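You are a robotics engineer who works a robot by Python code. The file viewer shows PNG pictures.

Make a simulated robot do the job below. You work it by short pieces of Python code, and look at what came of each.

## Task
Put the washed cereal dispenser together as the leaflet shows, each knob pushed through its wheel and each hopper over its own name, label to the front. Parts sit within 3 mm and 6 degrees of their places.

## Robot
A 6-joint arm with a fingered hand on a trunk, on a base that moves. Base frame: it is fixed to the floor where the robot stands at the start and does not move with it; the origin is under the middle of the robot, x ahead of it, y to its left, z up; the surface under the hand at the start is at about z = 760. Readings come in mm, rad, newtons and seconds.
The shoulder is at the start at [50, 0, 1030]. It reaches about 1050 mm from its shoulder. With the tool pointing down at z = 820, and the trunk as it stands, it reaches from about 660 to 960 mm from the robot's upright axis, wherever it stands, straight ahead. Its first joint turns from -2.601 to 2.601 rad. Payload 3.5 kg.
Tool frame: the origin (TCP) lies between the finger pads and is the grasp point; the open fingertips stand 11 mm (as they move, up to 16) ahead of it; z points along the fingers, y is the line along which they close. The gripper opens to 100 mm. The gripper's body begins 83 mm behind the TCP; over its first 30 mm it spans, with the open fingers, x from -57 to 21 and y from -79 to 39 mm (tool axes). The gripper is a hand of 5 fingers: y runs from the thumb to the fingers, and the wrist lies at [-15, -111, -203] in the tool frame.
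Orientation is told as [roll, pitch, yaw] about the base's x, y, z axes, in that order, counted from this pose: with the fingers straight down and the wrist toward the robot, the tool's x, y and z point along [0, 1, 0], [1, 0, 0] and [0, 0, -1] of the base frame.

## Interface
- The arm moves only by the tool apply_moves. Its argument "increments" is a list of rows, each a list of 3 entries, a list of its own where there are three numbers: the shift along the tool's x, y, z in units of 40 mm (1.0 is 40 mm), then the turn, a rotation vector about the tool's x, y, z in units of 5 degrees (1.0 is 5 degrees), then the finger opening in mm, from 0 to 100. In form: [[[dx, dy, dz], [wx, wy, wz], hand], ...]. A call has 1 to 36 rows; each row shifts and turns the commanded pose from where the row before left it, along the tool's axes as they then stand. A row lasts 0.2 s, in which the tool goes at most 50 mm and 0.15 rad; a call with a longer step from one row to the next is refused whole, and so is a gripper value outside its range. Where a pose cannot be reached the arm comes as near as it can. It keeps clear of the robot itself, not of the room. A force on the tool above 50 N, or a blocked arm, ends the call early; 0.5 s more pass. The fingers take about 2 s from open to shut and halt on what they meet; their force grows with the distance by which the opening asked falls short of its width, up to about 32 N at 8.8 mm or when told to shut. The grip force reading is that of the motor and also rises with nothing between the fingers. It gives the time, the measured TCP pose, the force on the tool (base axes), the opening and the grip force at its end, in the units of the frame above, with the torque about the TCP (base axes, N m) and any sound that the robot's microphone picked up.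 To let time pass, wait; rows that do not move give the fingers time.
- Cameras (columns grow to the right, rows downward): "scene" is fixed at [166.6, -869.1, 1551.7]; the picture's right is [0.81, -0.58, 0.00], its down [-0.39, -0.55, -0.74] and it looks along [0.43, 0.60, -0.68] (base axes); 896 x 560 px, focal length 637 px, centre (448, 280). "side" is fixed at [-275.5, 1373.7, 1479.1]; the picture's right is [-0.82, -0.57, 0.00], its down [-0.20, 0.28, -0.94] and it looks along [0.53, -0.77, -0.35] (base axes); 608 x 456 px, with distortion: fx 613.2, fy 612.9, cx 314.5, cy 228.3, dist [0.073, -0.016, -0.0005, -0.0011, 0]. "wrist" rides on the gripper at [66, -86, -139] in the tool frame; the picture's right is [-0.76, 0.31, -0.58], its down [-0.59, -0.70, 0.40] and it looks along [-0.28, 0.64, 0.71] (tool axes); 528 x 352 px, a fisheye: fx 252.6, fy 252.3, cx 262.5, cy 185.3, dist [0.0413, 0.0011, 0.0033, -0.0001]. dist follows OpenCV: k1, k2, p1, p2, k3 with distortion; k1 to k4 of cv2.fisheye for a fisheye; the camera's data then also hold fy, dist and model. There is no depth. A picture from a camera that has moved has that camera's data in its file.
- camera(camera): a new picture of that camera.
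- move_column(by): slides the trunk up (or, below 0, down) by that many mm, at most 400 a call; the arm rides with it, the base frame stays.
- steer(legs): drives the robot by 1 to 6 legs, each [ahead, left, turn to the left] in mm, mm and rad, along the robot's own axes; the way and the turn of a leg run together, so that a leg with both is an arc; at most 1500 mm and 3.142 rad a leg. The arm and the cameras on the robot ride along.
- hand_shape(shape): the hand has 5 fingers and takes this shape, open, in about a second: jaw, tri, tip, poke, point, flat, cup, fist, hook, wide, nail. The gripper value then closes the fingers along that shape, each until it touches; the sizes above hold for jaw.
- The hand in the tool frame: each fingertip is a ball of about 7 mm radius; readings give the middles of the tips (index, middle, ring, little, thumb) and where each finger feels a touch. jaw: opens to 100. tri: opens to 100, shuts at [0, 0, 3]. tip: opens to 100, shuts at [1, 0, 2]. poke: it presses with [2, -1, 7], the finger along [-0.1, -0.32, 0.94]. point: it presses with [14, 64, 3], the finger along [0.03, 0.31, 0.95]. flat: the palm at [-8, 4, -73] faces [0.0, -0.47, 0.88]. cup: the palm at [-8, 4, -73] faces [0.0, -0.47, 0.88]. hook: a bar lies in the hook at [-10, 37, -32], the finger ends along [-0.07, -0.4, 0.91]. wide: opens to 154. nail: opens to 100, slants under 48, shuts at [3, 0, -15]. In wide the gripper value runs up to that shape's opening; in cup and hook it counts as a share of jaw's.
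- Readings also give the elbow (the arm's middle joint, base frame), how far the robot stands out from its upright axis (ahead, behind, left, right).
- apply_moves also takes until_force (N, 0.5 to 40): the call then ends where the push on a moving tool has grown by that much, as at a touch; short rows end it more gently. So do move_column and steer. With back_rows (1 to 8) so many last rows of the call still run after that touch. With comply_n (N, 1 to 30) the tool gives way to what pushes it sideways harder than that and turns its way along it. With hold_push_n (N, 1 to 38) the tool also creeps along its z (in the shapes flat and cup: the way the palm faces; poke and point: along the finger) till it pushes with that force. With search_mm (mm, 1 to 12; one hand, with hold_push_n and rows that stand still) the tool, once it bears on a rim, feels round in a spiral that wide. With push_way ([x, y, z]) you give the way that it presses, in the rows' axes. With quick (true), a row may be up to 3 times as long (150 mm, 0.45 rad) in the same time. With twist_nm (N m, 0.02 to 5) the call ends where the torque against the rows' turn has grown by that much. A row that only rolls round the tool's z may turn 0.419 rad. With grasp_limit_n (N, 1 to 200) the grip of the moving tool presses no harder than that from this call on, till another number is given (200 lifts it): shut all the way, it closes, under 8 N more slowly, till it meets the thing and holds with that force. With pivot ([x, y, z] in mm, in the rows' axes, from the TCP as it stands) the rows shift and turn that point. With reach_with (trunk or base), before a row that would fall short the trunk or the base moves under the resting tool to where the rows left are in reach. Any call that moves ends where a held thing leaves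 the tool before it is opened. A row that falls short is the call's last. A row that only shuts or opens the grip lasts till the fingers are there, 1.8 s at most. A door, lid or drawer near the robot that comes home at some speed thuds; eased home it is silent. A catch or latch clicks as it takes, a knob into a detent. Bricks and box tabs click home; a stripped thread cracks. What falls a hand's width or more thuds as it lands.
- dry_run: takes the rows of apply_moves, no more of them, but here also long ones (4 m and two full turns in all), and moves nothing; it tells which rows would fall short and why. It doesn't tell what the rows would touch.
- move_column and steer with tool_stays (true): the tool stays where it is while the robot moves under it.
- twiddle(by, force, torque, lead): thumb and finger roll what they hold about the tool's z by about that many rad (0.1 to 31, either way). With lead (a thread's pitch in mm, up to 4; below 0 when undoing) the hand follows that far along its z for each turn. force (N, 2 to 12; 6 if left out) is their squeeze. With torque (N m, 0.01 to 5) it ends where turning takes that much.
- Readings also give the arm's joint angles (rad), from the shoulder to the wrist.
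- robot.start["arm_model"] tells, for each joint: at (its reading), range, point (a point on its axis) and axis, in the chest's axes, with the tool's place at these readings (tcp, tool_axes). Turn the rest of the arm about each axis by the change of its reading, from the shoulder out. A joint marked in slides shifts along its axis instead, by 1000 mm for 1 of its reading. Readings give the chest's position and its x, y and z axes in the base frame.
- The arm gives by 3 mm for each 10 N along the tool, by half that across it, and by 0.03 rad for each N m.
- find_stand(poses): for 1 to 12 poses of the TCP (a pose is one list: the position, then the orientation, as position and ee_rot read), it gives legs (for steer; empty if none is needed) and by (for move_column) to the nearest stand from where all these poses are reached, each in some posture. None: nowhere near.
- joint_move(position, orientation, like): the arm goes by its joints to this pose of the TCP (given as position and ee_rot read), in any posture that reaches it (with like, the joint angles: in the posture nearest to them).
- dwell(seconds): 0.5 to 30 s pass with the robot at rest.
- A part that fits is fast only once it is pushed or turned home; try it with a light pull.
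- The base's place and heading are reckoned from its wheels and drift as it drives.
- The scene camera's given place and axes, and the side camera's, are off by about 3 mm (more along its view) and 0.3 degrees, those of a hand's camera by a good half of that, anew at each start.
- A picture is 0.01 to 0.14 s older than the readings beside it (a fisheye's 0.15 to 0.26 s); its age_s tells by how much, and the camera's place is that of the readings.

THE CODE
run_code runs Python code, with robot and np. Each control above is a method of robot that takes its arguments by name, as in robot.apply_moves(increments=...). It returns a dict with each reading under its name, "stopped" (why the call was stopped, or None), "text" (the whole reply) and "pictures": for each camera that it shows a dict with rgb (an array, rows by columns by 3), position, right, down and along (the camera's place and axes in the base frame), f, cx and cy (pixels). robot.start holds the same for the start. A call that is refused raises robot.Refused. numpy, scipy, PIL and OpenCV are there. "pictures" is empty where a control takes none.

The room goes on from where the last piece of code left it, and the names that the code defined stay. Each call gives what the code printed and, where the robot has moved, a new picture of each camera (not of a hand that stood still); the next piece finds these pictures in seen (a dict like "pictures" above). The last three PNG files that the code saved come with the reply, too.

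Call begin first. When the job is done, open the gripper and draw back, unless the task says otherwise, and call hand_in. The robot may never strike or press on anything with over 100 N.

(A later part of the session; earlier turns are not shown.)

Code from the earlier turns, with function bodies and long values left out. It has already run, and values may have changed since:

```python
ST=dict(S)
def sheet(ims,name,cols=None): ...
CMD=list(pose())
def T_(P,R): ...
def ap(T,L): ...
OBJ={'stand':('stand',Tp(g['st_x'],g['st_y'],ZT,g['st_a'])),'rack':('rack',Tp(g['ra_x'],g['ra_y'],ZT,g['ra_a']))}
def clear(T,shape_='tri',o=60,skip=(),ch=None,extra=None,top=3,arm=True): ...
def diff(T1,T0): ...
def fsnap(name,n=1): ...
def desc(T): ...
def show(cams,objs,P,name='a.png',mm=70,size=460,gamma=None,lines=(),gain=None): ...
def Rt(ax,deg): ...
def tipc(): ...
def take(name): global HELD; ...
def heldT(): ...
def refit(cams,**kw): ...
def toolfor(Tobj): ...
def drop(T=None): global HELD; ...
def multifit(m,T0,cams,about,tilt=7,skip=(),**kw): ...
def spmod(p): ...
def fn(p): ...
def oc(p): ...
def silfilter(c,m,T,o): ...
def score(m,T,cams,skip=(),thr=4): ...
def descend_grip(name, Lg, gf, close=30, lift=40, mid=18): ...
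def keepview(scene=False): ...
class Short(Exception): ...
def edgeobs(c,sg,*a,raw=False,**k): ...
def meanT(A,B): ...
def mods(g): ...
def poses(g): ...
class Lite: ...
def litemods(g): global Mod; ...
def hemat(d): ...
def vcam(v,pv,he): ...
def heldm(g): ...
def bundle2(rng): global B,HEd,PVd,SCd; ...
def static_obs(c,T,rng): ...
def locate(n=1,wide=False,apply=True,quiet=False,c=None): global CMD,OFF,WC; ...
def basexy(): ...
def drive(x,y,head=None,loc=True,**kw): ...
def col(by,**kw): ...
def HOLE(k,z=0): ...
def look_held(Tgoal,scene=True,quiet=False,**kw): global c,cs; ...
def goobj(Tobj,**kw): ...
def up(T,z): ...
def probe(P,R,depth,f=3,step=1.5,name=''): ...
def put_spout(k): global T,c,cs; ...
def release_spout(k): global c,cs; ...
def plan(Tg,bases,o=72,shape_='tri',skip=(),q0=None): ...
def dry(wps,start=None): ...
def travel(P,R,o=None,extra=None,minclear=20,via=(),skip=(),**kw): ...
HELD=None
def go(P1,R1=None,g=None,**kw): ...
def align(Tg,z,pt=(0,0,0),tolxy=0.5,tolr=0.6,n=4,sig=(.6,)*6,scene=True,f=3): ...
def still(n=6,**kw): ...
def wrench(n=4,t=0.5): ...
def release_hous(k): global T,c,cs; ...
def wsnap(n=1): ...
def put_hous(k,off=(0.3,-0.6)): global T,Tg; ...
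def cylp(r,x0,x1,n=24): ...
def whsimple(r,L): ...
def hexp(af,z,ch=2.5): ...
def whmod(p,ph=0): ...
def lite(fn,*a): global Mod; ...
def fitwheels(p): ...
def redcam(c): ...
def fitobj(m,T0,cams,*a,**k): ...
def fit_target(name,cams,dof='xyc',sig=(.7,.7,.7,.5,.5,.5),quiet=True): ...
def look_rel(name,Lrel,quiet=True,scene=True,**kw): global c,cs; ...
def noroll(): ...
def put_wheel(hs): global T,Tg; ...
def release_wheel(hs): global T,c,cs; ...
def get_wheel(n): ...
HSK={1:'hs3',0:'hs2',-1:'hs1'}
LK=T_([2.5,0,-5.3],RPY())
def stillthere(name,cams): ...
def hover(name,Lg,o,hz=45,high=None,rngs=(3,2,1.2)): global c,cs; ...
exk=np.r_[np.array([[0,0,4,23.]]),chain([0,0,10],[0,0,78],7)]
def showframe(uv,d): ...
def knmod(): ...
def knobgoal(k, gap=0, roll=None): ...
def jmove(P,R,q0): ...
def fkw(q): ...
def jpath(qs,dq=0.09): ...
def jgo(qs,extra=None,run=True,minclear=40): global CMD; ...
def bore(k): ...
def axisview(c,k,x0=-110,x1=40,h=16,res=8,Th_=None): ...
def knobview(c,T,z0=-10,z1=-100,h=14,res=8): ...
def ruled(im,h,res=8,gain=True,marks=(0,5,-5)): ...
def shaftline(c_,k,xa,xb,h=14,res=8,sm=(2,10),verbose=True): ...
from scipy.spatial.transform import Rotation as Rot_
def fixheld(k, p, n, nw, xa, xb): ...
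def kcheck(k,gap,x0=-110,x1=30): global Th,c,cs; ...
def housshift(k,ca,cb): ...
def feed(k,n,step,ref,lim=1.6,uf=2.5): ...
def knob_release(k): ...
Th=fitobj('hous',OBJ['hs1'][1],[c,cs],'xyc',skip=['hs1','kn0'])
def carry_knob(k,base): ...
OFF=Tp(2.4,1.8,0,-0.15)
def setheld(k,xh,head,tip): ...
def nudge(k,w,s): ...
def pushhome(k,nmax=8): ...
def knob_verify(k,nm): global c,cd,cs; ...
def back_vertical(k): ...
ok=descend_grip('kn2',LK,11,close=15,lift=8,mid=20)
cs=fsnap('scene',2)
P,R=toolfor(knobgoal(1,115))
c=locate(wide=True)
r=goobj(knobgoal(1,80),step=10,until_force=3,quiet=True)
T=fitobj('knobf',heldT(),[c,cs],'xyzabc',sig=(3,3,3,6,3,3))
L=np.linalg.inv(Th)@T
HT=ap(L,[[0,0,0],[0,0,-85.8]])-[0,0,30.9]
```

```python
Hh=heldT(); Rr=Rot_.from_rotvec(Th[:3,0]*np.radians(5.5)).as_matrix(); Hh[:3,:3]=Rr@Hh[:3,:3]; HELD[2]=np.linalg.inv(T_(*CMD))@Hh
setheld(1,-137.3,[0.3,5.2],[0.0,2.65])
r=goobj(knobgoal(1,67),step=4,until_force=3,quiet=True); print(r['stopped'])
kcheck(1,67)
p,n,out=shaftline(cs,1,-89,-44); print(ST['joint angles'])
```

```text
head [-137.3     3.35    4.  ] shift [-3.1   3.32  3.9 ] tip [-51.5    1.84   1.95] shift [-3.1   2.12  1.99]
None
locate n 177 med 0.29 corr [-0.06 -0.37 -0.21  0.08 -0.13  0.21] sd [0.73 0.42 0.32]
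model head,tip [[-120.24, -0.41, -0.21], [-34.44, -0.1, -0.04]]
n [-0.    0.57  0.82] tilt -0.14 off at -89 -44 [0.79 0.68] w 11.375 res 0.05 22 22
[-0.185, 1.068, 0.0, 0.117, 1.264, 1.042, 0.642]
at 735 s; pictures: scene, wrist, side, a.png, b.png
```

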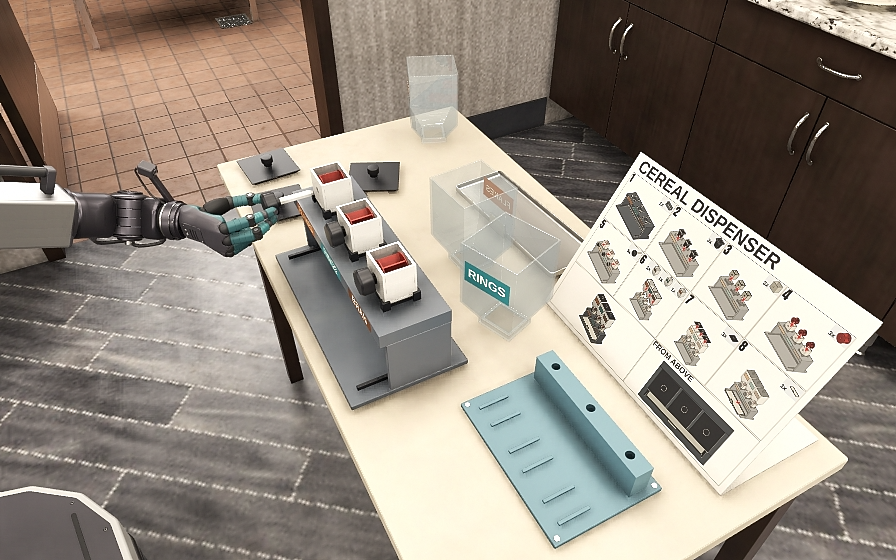

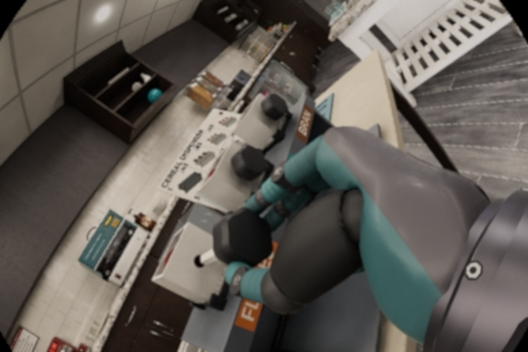

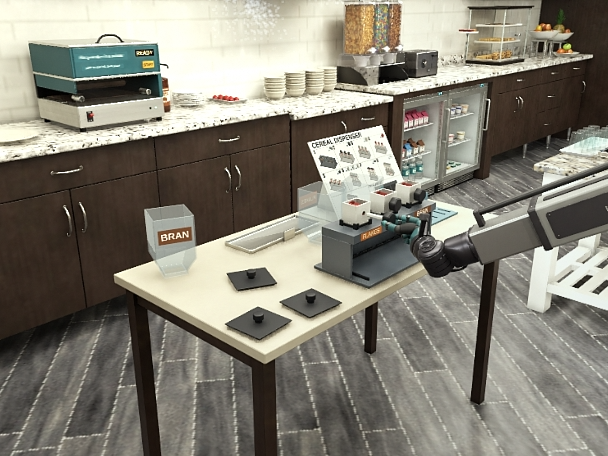

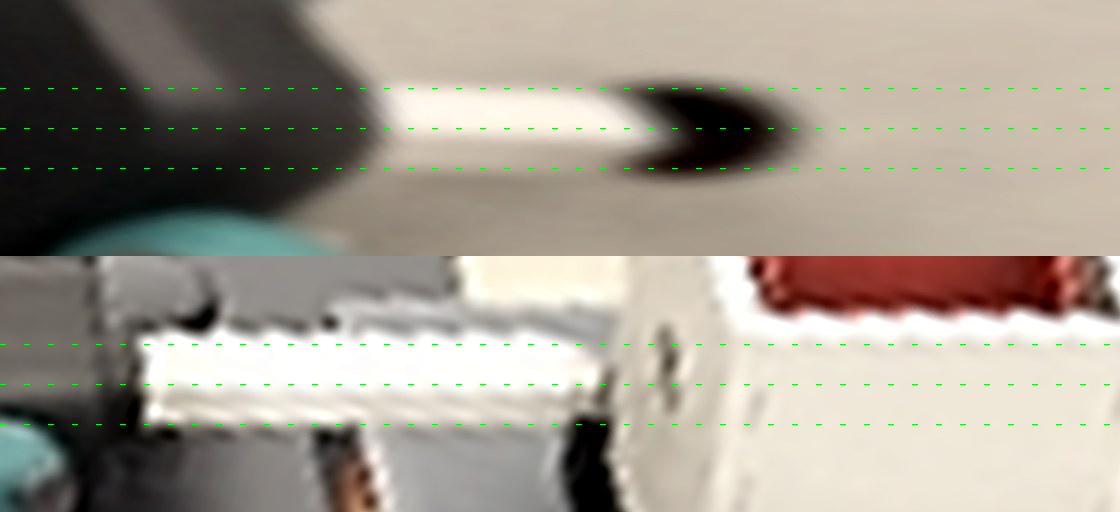

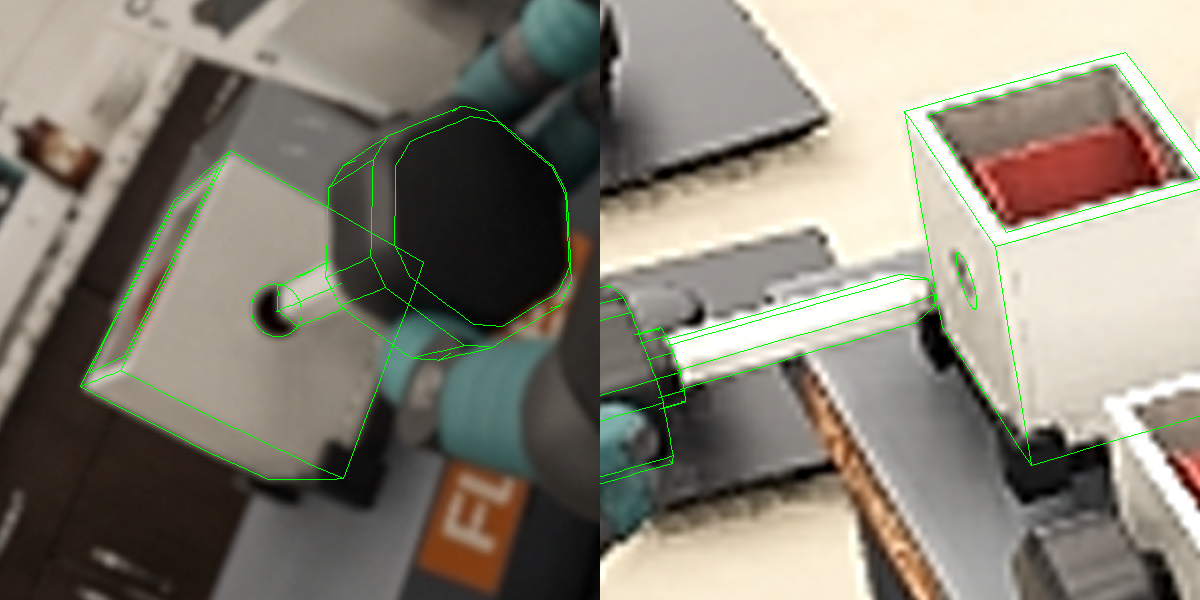

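```python
REF=cs
ok=feed(1,4,2.8,REF)
kcheck(1,55)
p,n,out=shaftline(cs,1,-78,-42)
```

```text
0 gap 64.2 F [ 0.1 -0.3  0. ] stop None hs [[0.0, 0.0], [0.0, 0.0], [0.0, 0.0]]
1 gap 61.4 F [-0.4  0.2 -0.2] stop None hs [[0.0, 0.0], [0.0, 0.0], [0.0, 0.0]]
2 gap 58.6 F [-1.   0.1  0.4] stop None hs [[0.0, 0.0], [0.0, 0.0], [0.0, 0.0]]
3 gap 55.8 F [ 0.  -0.2 -1.1] stop None hs [[0.0, 0.0], [0.0, 0.0], [0.0, 0.0]]
locate n 167 med 0.31 corr [-0.1  -0.37 -0.7   0.01 -0.06  0.03] sd [0.71 0.41 0.29]
model head,tip [[-109.1, -0.8, -0.92], [-23.3, -0.44, -0.65]]
n [-0.    0.57  0.82] tilt 0.01 off at -78 -42 [0.14 0.15] w 11.25 res 0.05 17 17
at 738 s; pictures: scene, wrist, side, a.png, b.png
```

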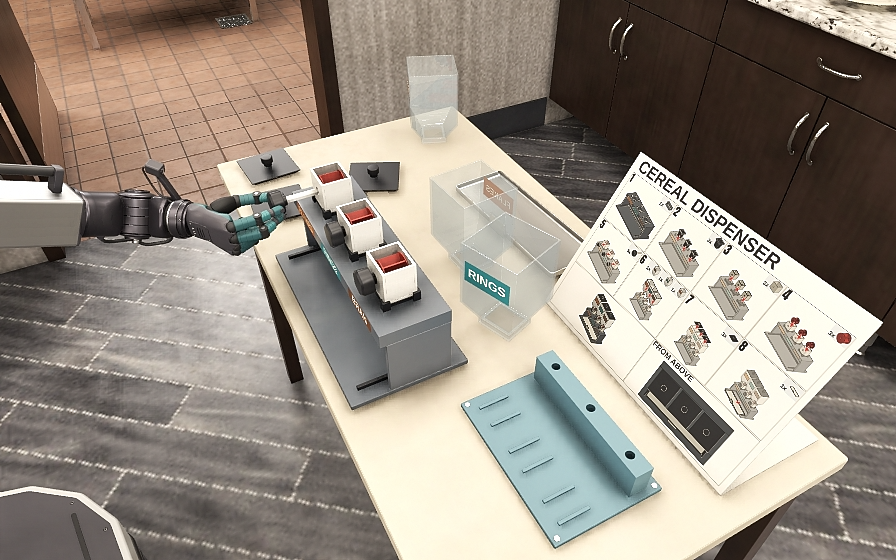

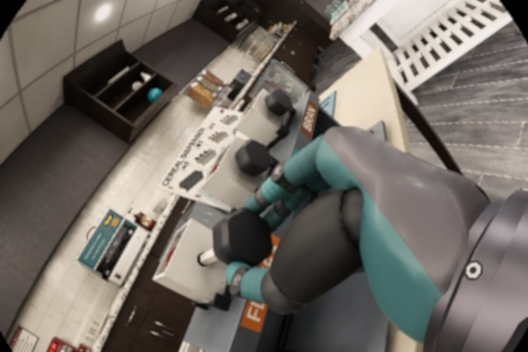

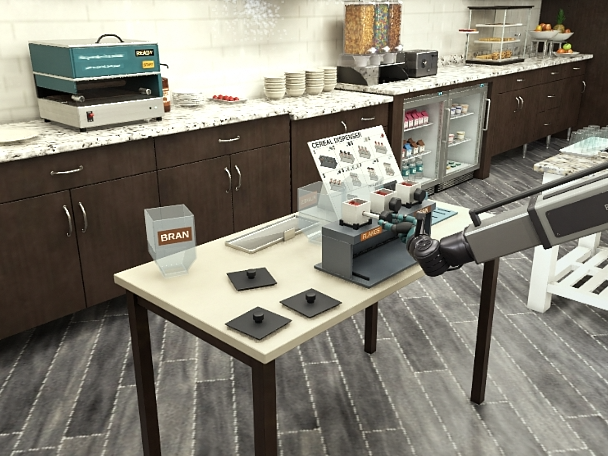

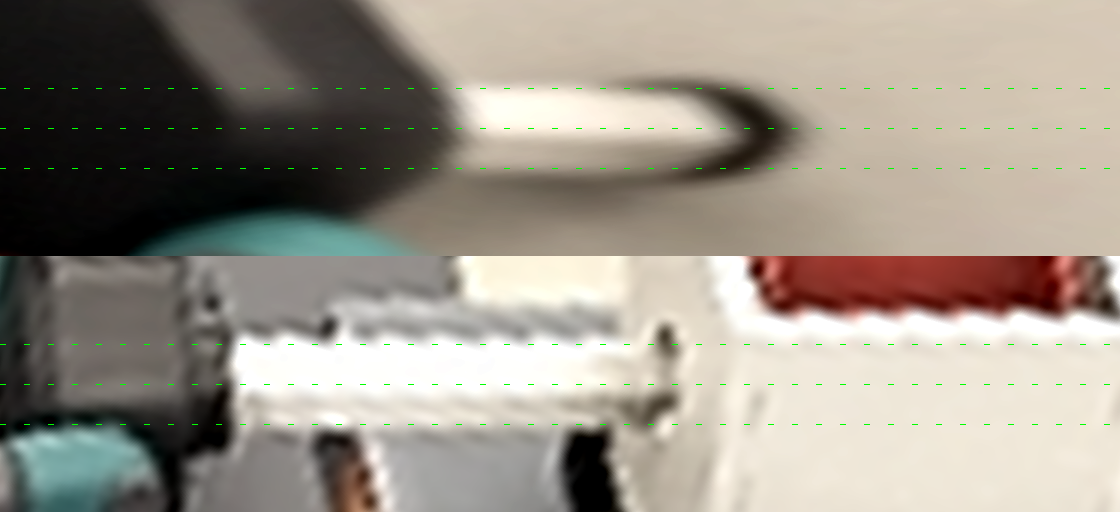

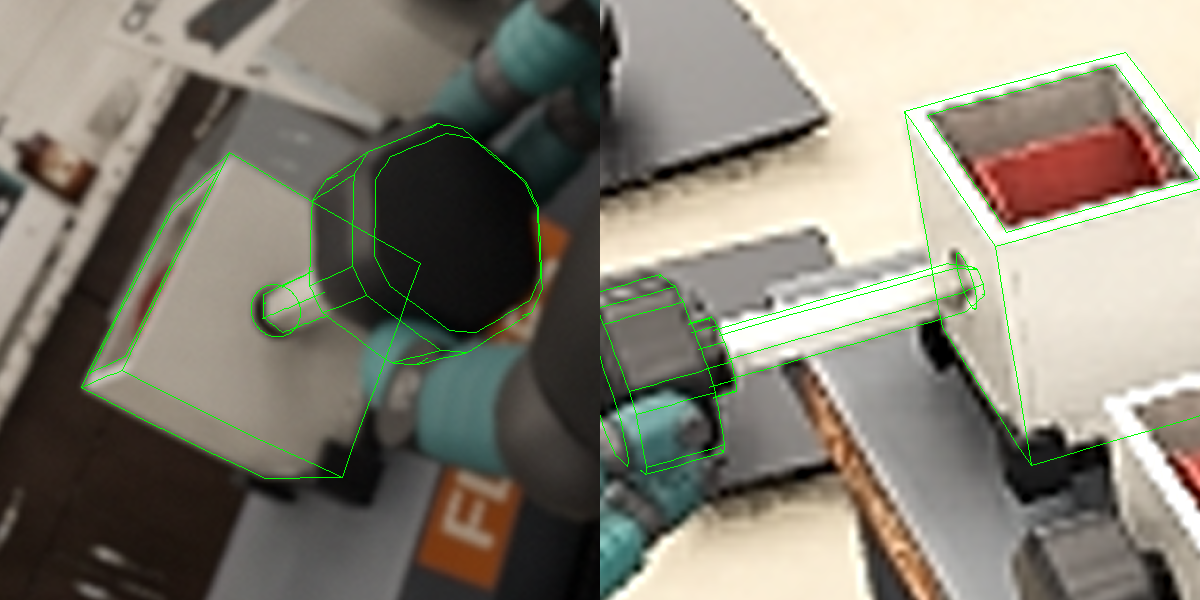

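```python
nudge(1,0.1,0.7)
ok=feed(1,6,2.5,REF)
kcheck(1,40)
p,n,out=shaftline(cs,1,-62,-40)
```

```text
nudge [0.   0.46 0.53]
0 gap 53.4 F [0.5 0.6 0.1] stop None hs [[0.0, 0.0], [0.0, 0.0], [0.0, 0.0]]
1 gap 50.9 F [-0.2  0.1  0.7] stop None hs [[0.0, 0.0], [0.0, 0.0], [0.0, 0.0]]
2 gap 48.4 F [ 0.2  0.4 -1.2] stop None hs [[0.0, 0.0], [0.0, 0.0], [0.0, 0.0]]
3 gap 45.9 F [ 0.1  0.7 -0.7] stop None hs [[0.0, 0.0], [0.0, 0.0], [0.0, 0.0]]
4 gap 43.4 F [ 0.  -0.8  1.3] stop None hs [[0.0, 0.0], [0.0, 0.0], [0.0, 0.0]]
5 gap 40.9 F [ 0.1  0.2 -0.5] stop None hs [[0.0, 0.0], [0.0, 0.0], [0.0, 0.0]]
locate n 182 med 0.29 corr [ 1.07 -0.19  0.15  0.02  0.11 -0.02] sd [0.69 0.39 0.24]
model head,tip [[-93.01, -0.38, -0.21], [-7.21, -0.06, -0.12]]
n [-0.    0.57  0.82] tilt -16.35 off at -62 -40 [ 5.26 -1.01] w 11.1875 res 0.62 9 10
at 743 s; pictures: scene, wrist, side, a.png, b.png
```

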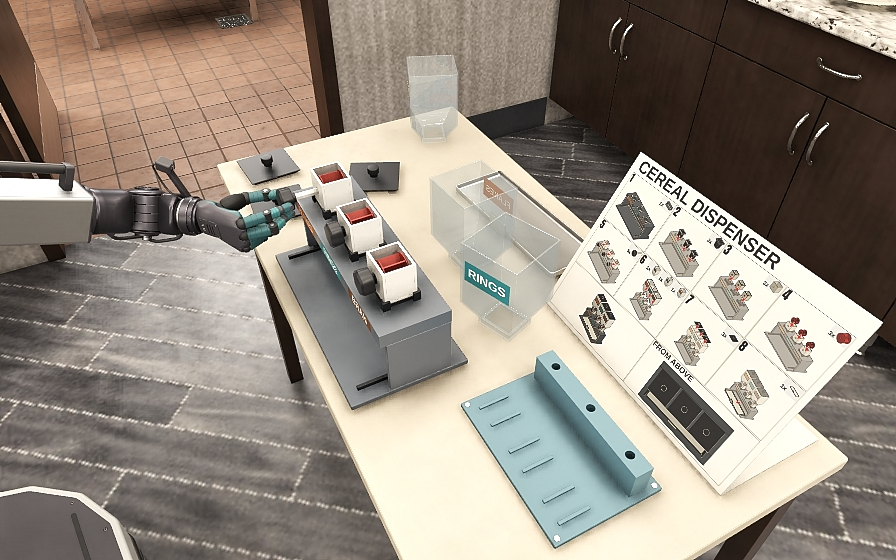

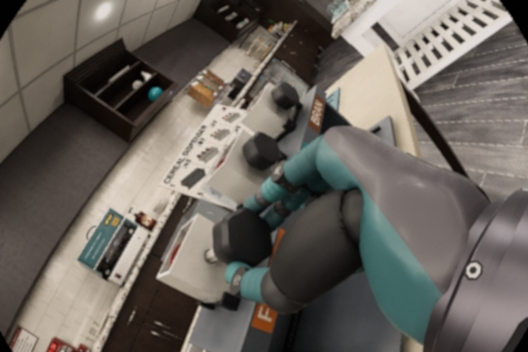

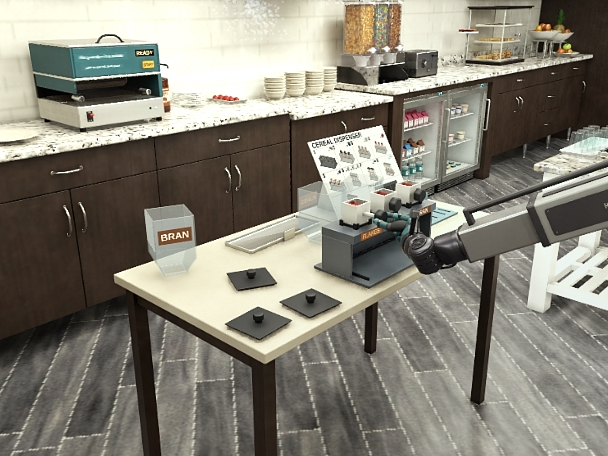

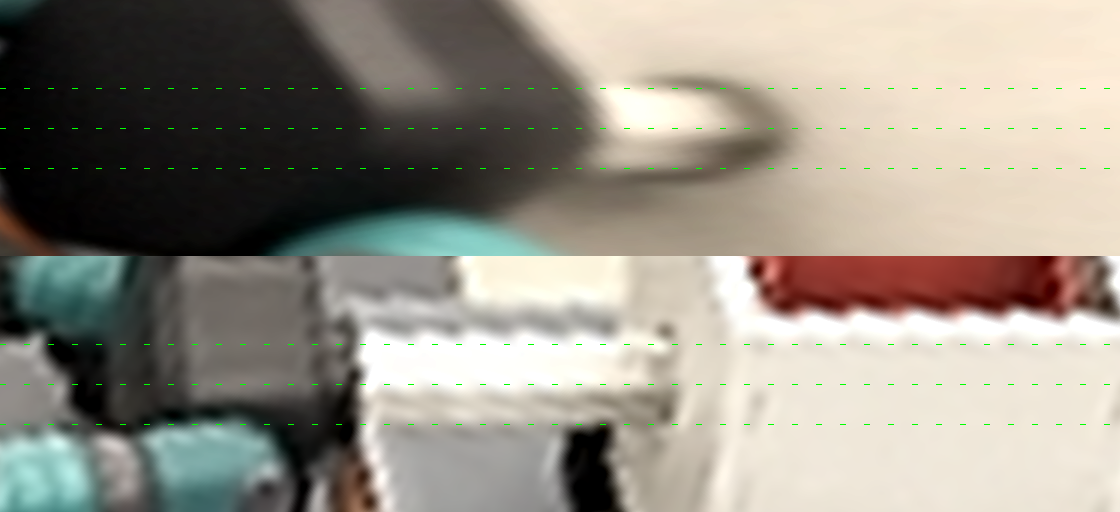

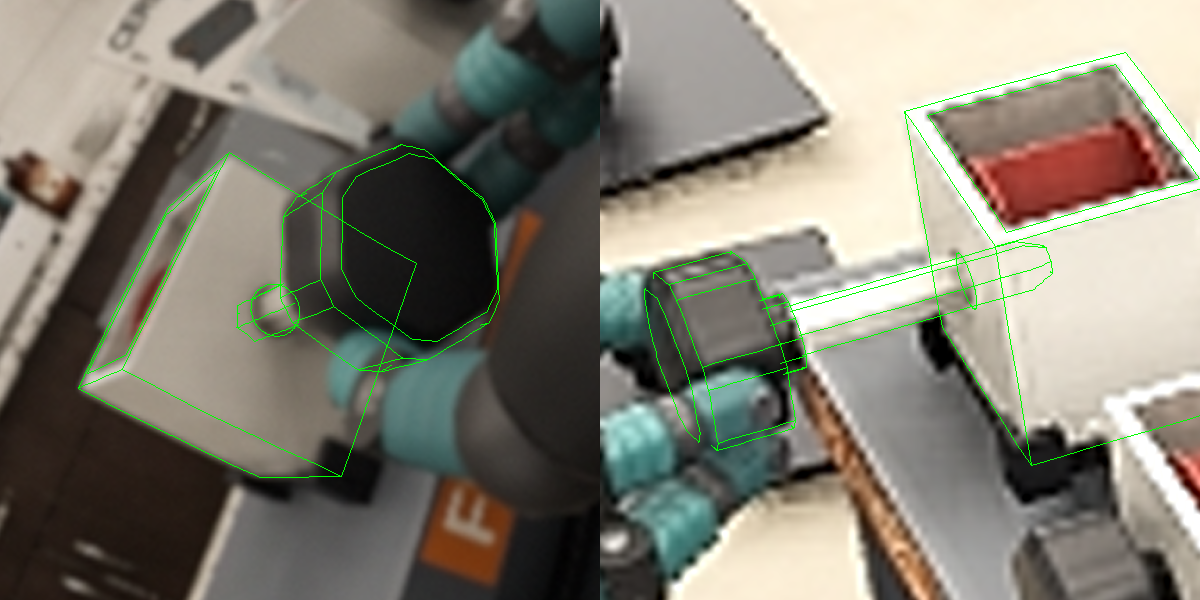

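```python
w=clear(T_(*toolfor(knobgoal(1,-1))),'tri',28,skip=['hs3','wh0']); print(w); assert w[0][0]>3
ok=feed(1,6,4,REF)
if ok: ok=feed(1,6,2.0,REF)
kcheck(1,3,x0=-80,x1=60)
```

```text
[(3.6, 'stand', [-9, 21, 4]), (14.2, 'sp1', [-9, 21, 4]), (55.6, 'hs2', [9, 33, -17])]
0 gap 35.8 F [ 0.1 -0.5 -0.4] stop None hs [[0.0, 0.0], [0.0, 0.0], [0.0, 0.0]]
1 gap 31.8 F [-0.7 -0.6 -0.6] stop None hs [[-0.3, 0.0], [0.0, 0.0], [0.0, 0.0]]
2 gap 27.8 F [ 0.4  0.4 -0.5] stop None hs [[-0.3, 0.0], [-0.3, 0.0], [0.0, 0.0]]
3 gap 23.8 F [ 0.5  0.2 -0.2] stop None hs [[-0.3, 0.0], [0.0, 0.0], [0.0, 0.0]]
4 gap 19.8 F [-0.3 -0.1 -1.6] stop None hs [[-0.6, 0.0], [0.3, -0.3], [0.3, -0.3]]
5 gap 15.8 F [-0.5  1.  -1.3] stop None hs [[-1.4, 0.0], [0.9, -0.6], [0.9, -0.6]]
0 gap 13.8 F [-0.4  0.1 -0.9] stop None hs [[-0.6, 0.0], [0.6, -0.6], [0.6, -0.3]]
1 gap 11.8 F [0.3 0.  0.3] stop None hs [[-0.9, 0.0], [0.6, -0.6], [0.3, -0.6]]
2 gap 9.8 F [ 0.1  0.8 -0.4] stop None hs [[-1.7, 0.0], [0.9, -0.6], [0.9, -0.6]]
3 gap 7.8 F [-1.   1.  -0.3] stop None hs [[4.3, -1.7], [1.1, -0.6], [1.5, -0.6]]
locate n 185 med 0.27 corr [ 0.59  0.56  0.16 -0.03 -0.04  0.09] sd [0.77 0.39 0.2 ]
model head,tip [[-60.51, 0.25, -0.06], [25.29, 0.71, 0.1]]
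at 751 s; pictures: scene, wrist, side, a.png, b.png
```

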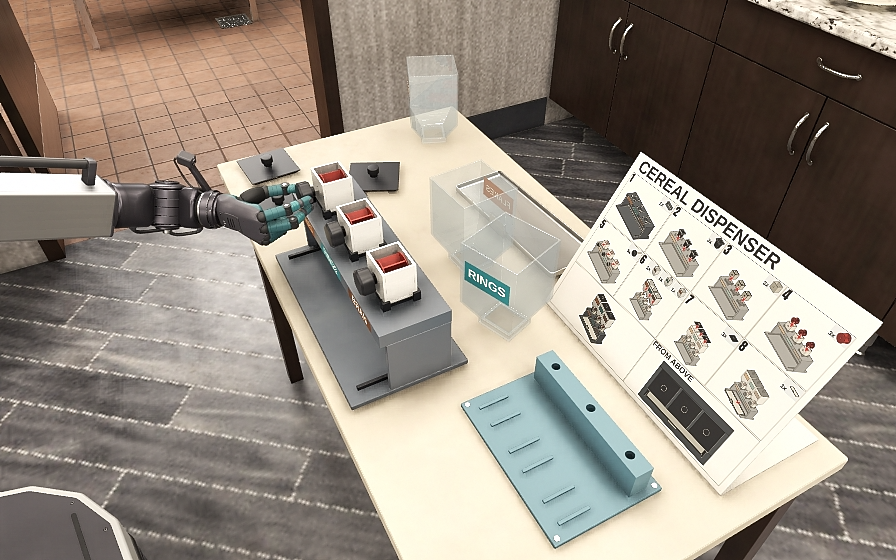

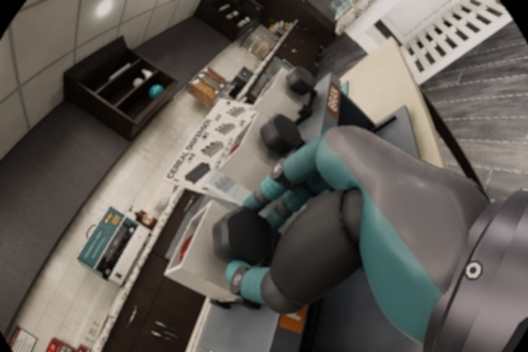

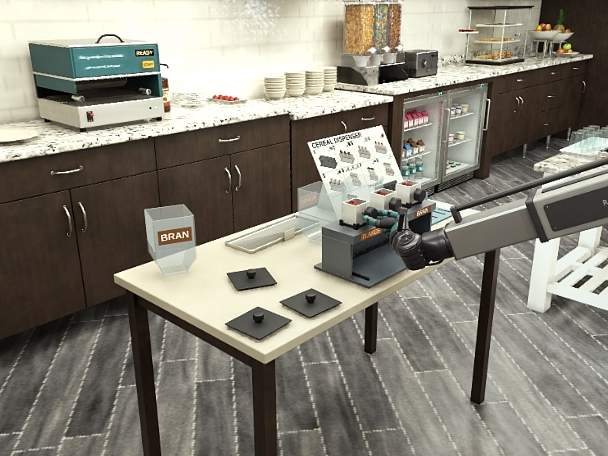

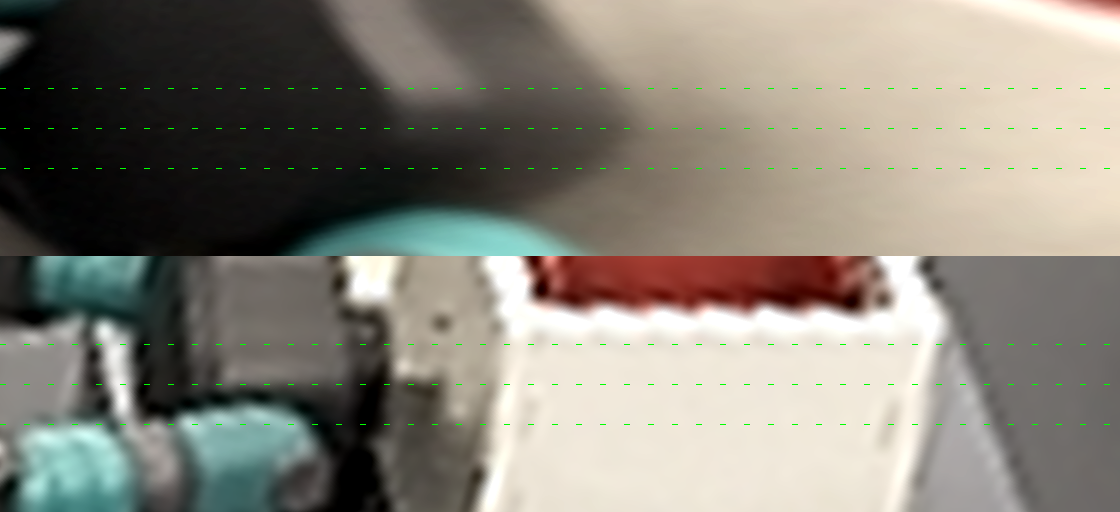

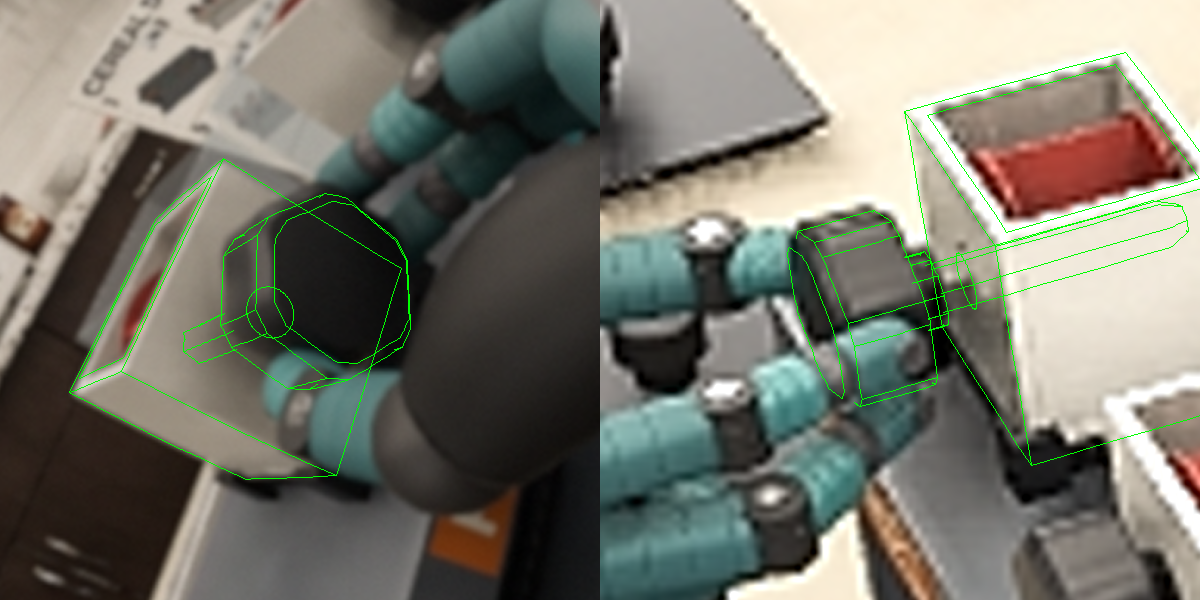

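```python
print(wrench())
go(CMD[0]+[0,0,-0.5],step=2,quiet=True); print(wrench(),housshift(1,REF,fsnap('scene')).round(1).tolist())
Hh=heldT(); a=-Hh[:3,2]
for sgn in (1,-1):
    H2=Hh.copy(); H2[:3,:3]=Rot_.from_rotvec(a*np.radians(12*sgn)).as_matrix()@Hh[:3,:3]; H2[:3,3]+=a*8
    print(sgn,clear(T_(*toolfor(H2)),'tri',52,skip=['hs3','wh0']))
```

```text
(array([ 0.1 , -0.07, -0.55]), array([-0.01,  0.01,  0.  ]))
(array([-0.  , -0.02, -1.12]), array([ 0.02,  0.03, -0.01])) [[-2.6, 0.0], [0.9, -0.6], [0.9, -0.6]]
1 [(1.6, 'stand', [-9, 34, 4]), (8.9, 'sp1', [-9, 34, 4]), (47.5, 'hs2', [9, 39, -9])]
-1 [(8.7, 'stand', [0, -34, 3]), (19.9, 'sp1', [0, -34, 3]), (45.9, 'hs2', [-8, 39, -9])]
at 755 s; pictures: scene, wrist, side
```

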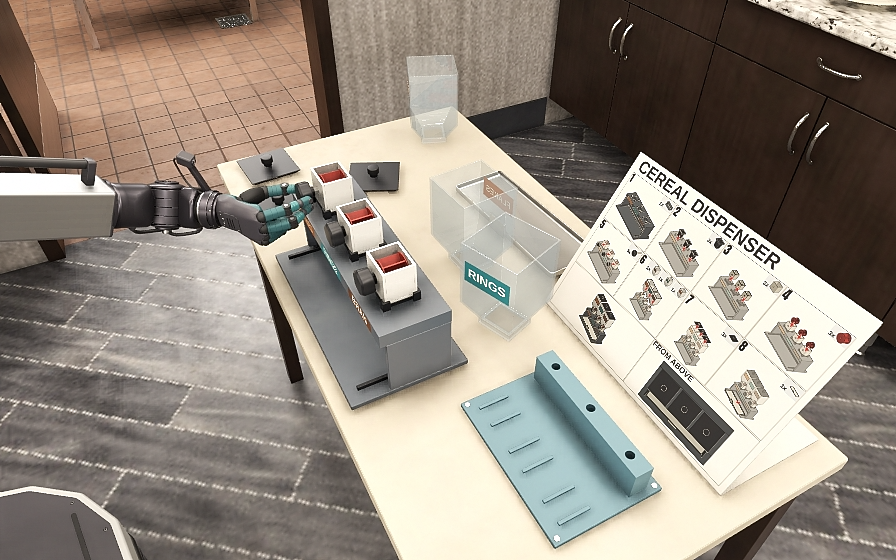

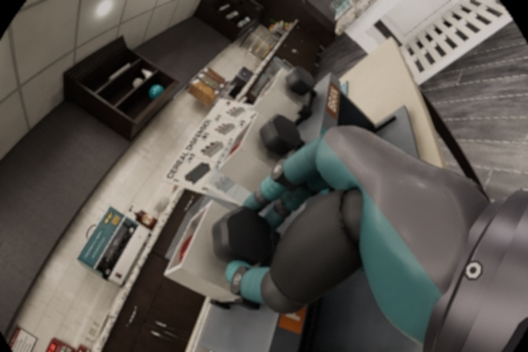

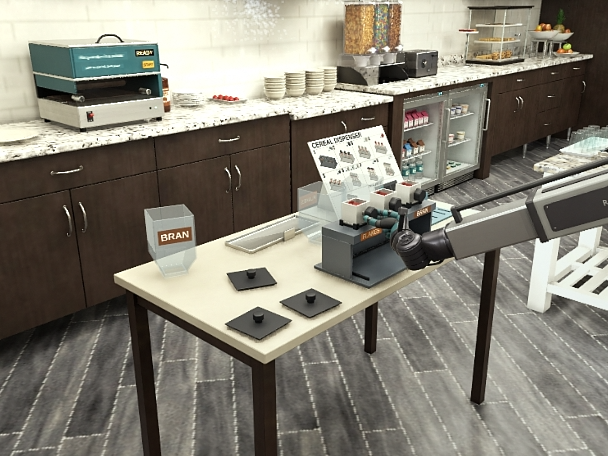

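```python
for i in range(3):
    Hh=heldT(); a=-Hh[:3,2]; H2=Hh.copy(); H2[:3,:3]=Rot_.from_rotvec(a*np.radians(-3.4)).as_matrix()@Hh[:3,:3]
    r=goobj(H2,step=2,quiet=True); print(r['wrist_force'],housshift(1,REF,fsnap('scene')).round(1).tolist())
c=locate(); L=np.linalg.inv(Th)@heldT(); print((ap(L,[[0,0,0],[0,0,-85.8]])-[0,0,30.9]).round(2).tolist())
ok=feed(1,3,1.5,REF,lim=2.2)
kcheck(1,3,x0=-80,x1=60)
```

```text
[0.0, 0.0, -0.8] [[3.1, -1.7], [0.9, -0.9], [0.6, -1.2]]
[0.4, 0.0, -0.5] [[2.8, -1.7], [0.6, -0.9], [0.6, -1.2]]
[0.2, 0.7, -0.7] [[2.6, -1.7], [0.3, -0.9], [0.3, -0.9]]
locate n 149 med 0.28 corr [-0.62 -0.47 -0.32  0.34 -0.14 -0.11] sd [0.83 0.45 0.19]
[[-61.05, -0.31, -0.85], [24.75, -0.02, -0.54]]
0 gap 6.4 F [-0.7  0.7  0.6] stop None hs [[4.0, -1.7], [1.1, -0.6], [0.9, -0.9]]
1 gap 4.9 F [-0.1  0.1 -1. ] stop None hs [[4.0, -2.0], [1.7, -1.1], [1.8, -1.2]]
2 gap 3.4 F [-0.1  0.7 -0.4] stop None hs [[4.0, -2.0], [1.7, -1.1], [1.8, -0.9]]
locate n 146 med 0.36 corr [-1.28  0.1   0.9  -0.04 -0.06  0.01] sd [0.89 0.46 0.21]
model head,tip [[-57.84, -0.38, 0.03], [27.96, -0.09, 0.44]]
at 760 s; pictures: scene, wrist, side, a.png, b.png
```

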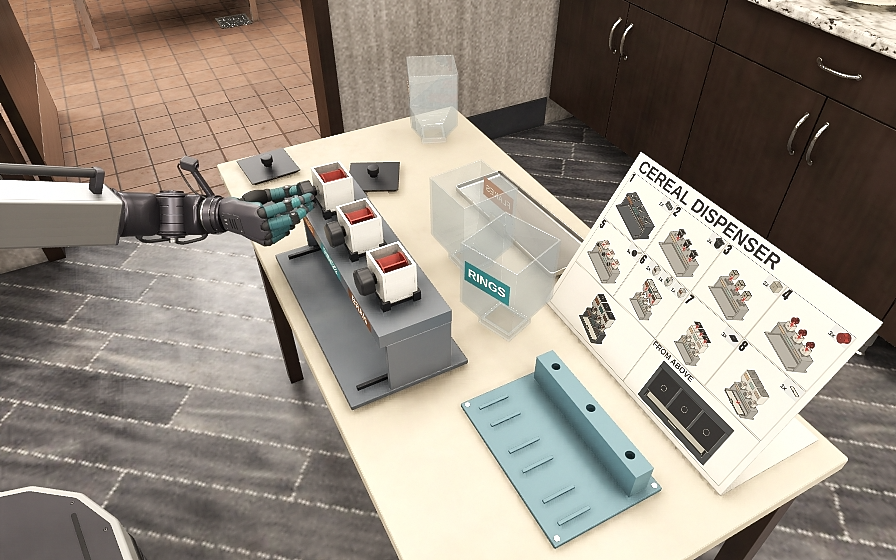

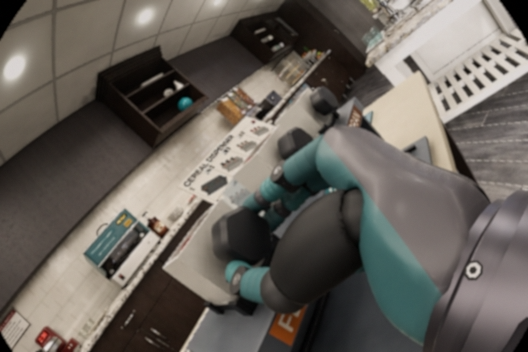

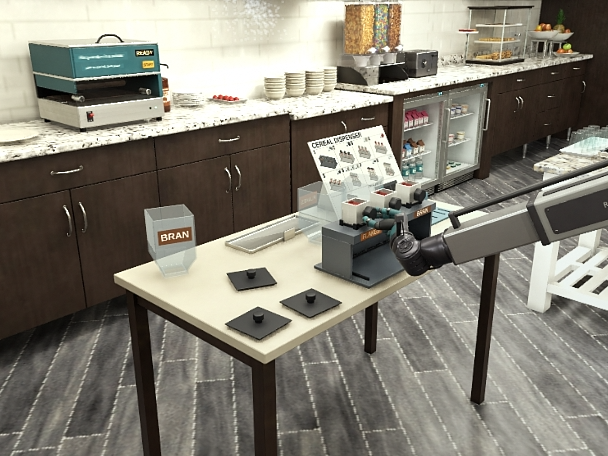

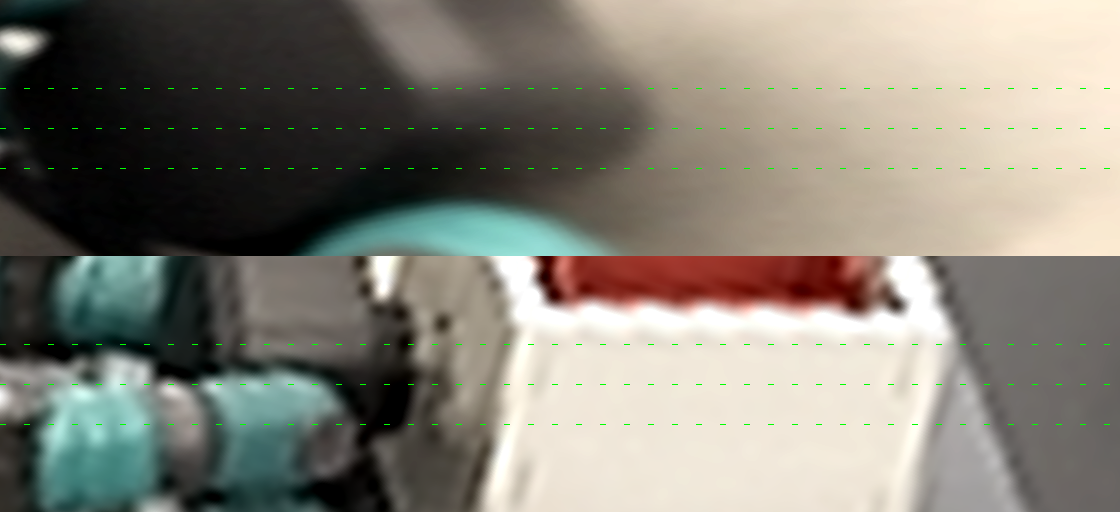

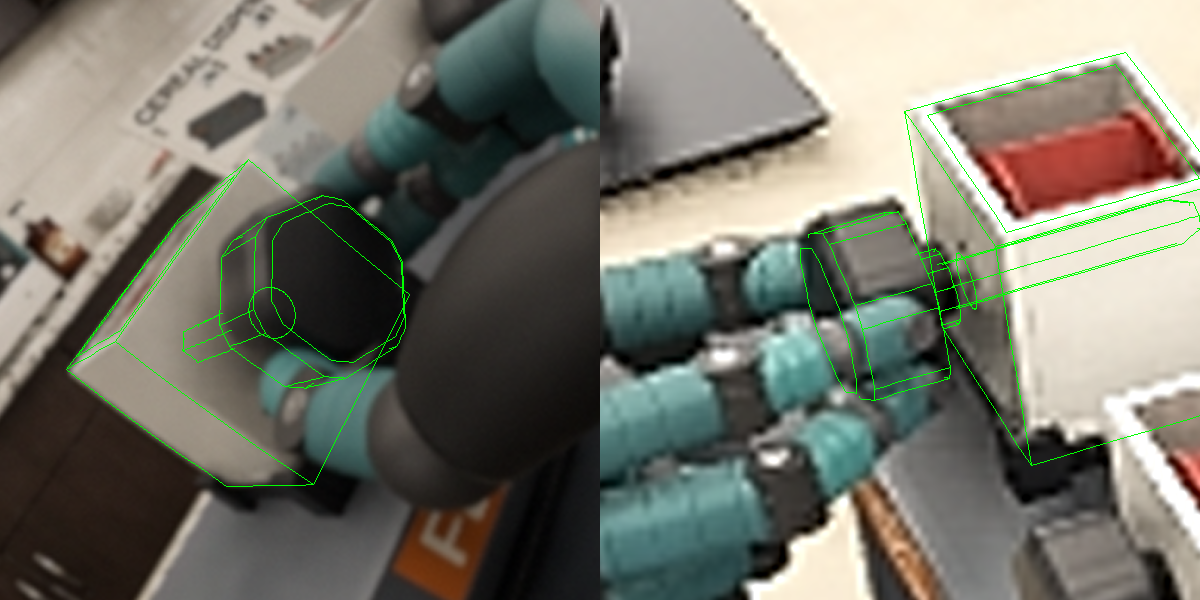

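```python
for i in range(2):
    go(CMD[0]+[0,0,-0.8],step=2,quiet=True); print(wrench(),housshift(1,REF,fsnap('scene')).round(1).tolist())
ok=feed(1,2,1.0,REF,lim=2.4)
cs=fsnap('scene',2); c=wsnap(1) if False else locate(apply=False)
ims=[ruled(axisview(c_,1,x0=-80,x1=60)[0],16) for c_ in (REF,cs)]; sheet(ims,'a.png',1)
show([REF,cs],[('hous',Th)],ap(Th,[-20,0,30]),'b.png',mm=60,size=600)
```

```text
(array([ 0.42,  0.02, -0.95]), array([-0.  ,  0.01,  0.01])) [[3.7, -2.0], [1.7, -1.1], [1.8, -1.2]]
(array([ 0.07,  0.1 , -0.62]), array([ 0.01,  0.01, -0.01])) [[-0.9, -0.3], [0.9, -0.3], [0.9, -0.6]]
0 gap 3.6 F [-0.2  0.6 -0.1] stop None hs [[-1.1, -0.3], [0.9, -0.3], [1.2, -0.6]]
1 gap 2.6 F [ 0.1  0.6 -1. ] stop None hs [[-1.1, -0.3], [1.1, -0.3], [1.2, -0.6]]
locate n 144 med 0.29 corr [-0.36  0.35  0.85  0.04  0.03 -0.  ] sd [0.89 0.44 0.18]
at 766 s; pictures: scene, wrist, side, a.png, b.png
```

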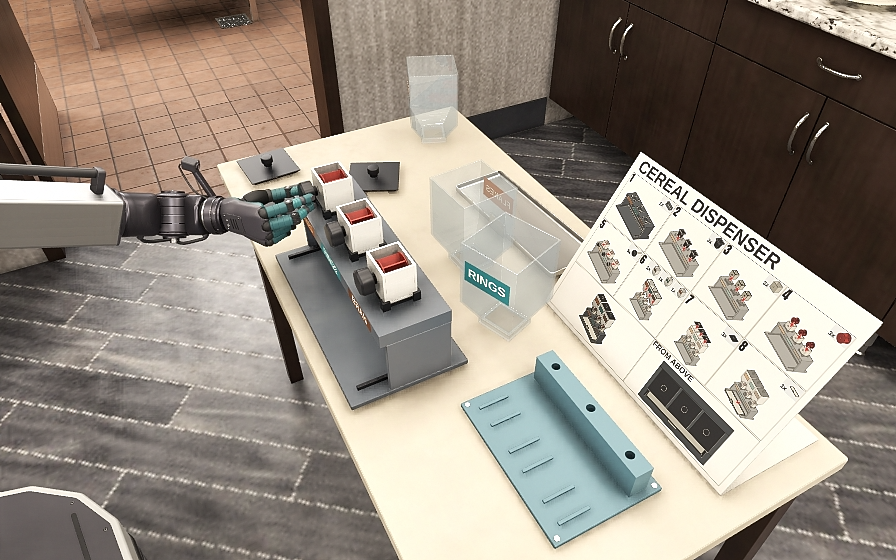

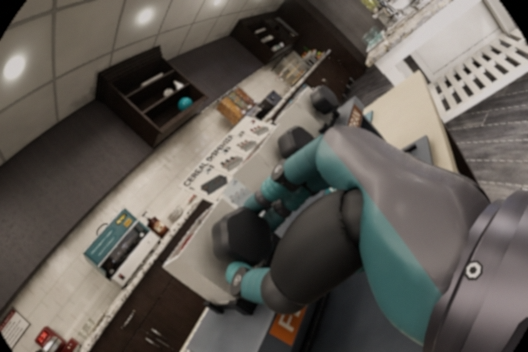

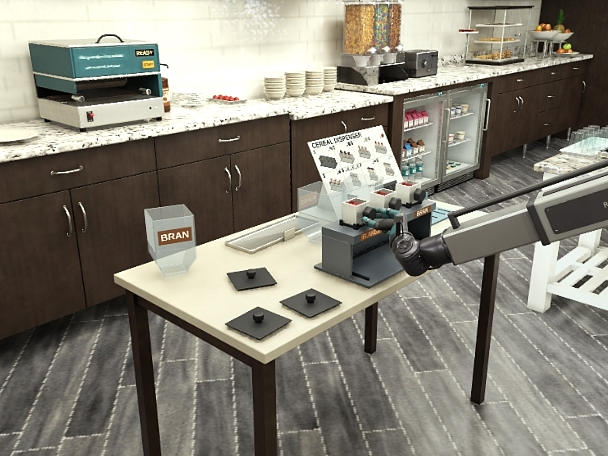

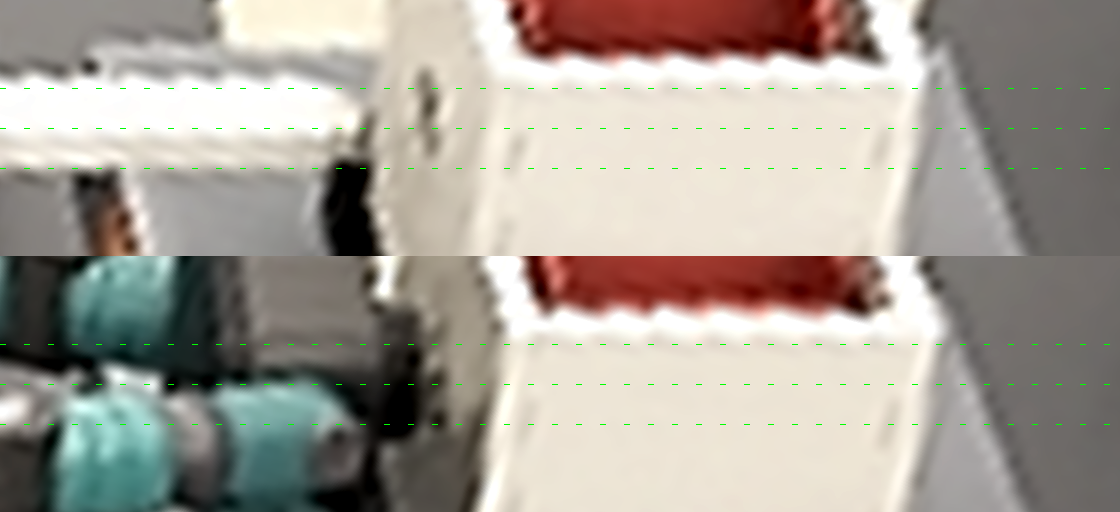

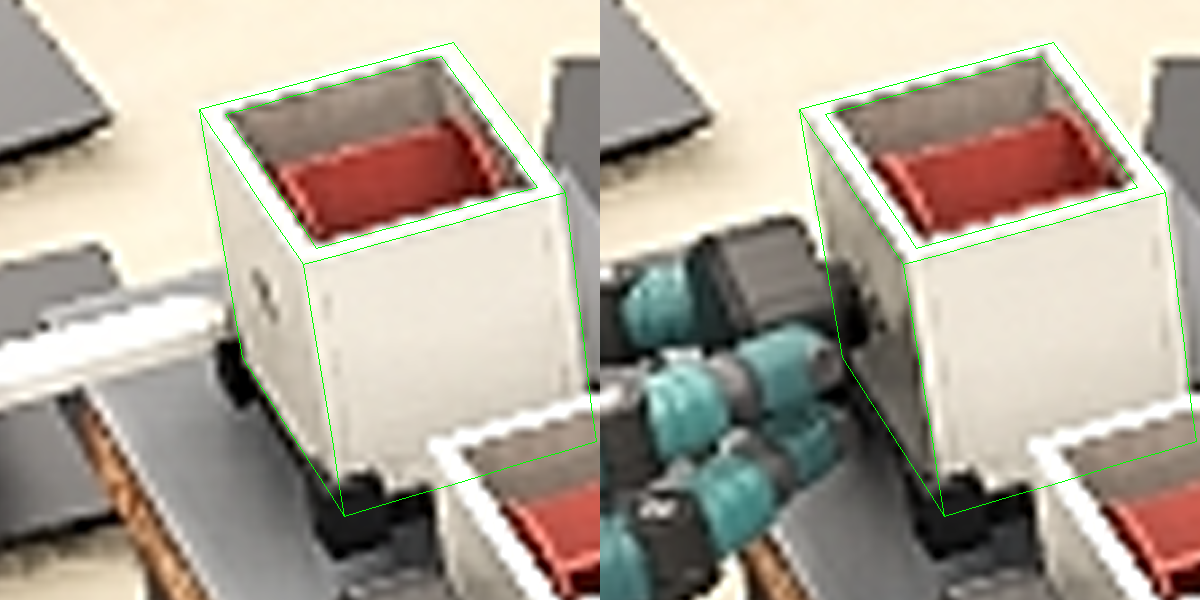

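```python
go(CMD[0]+[0,0,-0.4],step=2,quiet=True)
def pushhome(k,nmax=8,lim=2.0):
    ax=OBJ[HSK[k]][1][:3,0]; F0=wrench()[0]; print('F0',F0)
    for i in range(nmax):
        ok=feed(k,1,1.0,REF,lim=lim); F=wrench()[0]; f=-(F-F0)@ax; print('   push',f.round(2),F.round(1))
        if f>1.3 or not ok: return f
    return None
print(pushhome(1,7,2.6))
cs=fsnap('scene',2); c=locate(apply=False)
ims=[ruled(axisview(c_,1,x0=-80,x1=60)[0],16) for c_ in (REF,cs)]; sheet(ims,'a.png',1)
show([REF,cs],[('hous',Th)],ap(Th,[-20,0,30]),'b.png',mm=60,size=600)
```

```text
F0 [ 0.2  -0.08 -0.28]
0 gap 1.6 F [-0.6  0.5 -0.6] stop None hs [[-0.6, -0.3], [1.1, -0.3], [1.5, -0.3]]
   push 0.19 [ 0.   0.2 -0.3]
0 gap 0.6 F [ 0.  -0.1 -0.6] stop None hs [[0.3, -0.3], [0.9, 0.0], [0.9, -0.3]]
   push 0.35 [-0.2 -0.1 -0.4]
0 gap -0.4 F [-1.7  0.  -0.9] stop None hs [[-0.6, -0.6], [1.7, -0.6], [2.1, -0.9]]
   push 1.98 [-1.8  0.2  0.2]
1.9761348984446379
locate n 161 med 0.32 corr [ 1.14  0.59  0.52  0.04 -0.02 -0.04] sd [0.82 0.43 0.19]
at 778 s; pictures: scene, wrist, side, a.png, b.png
```

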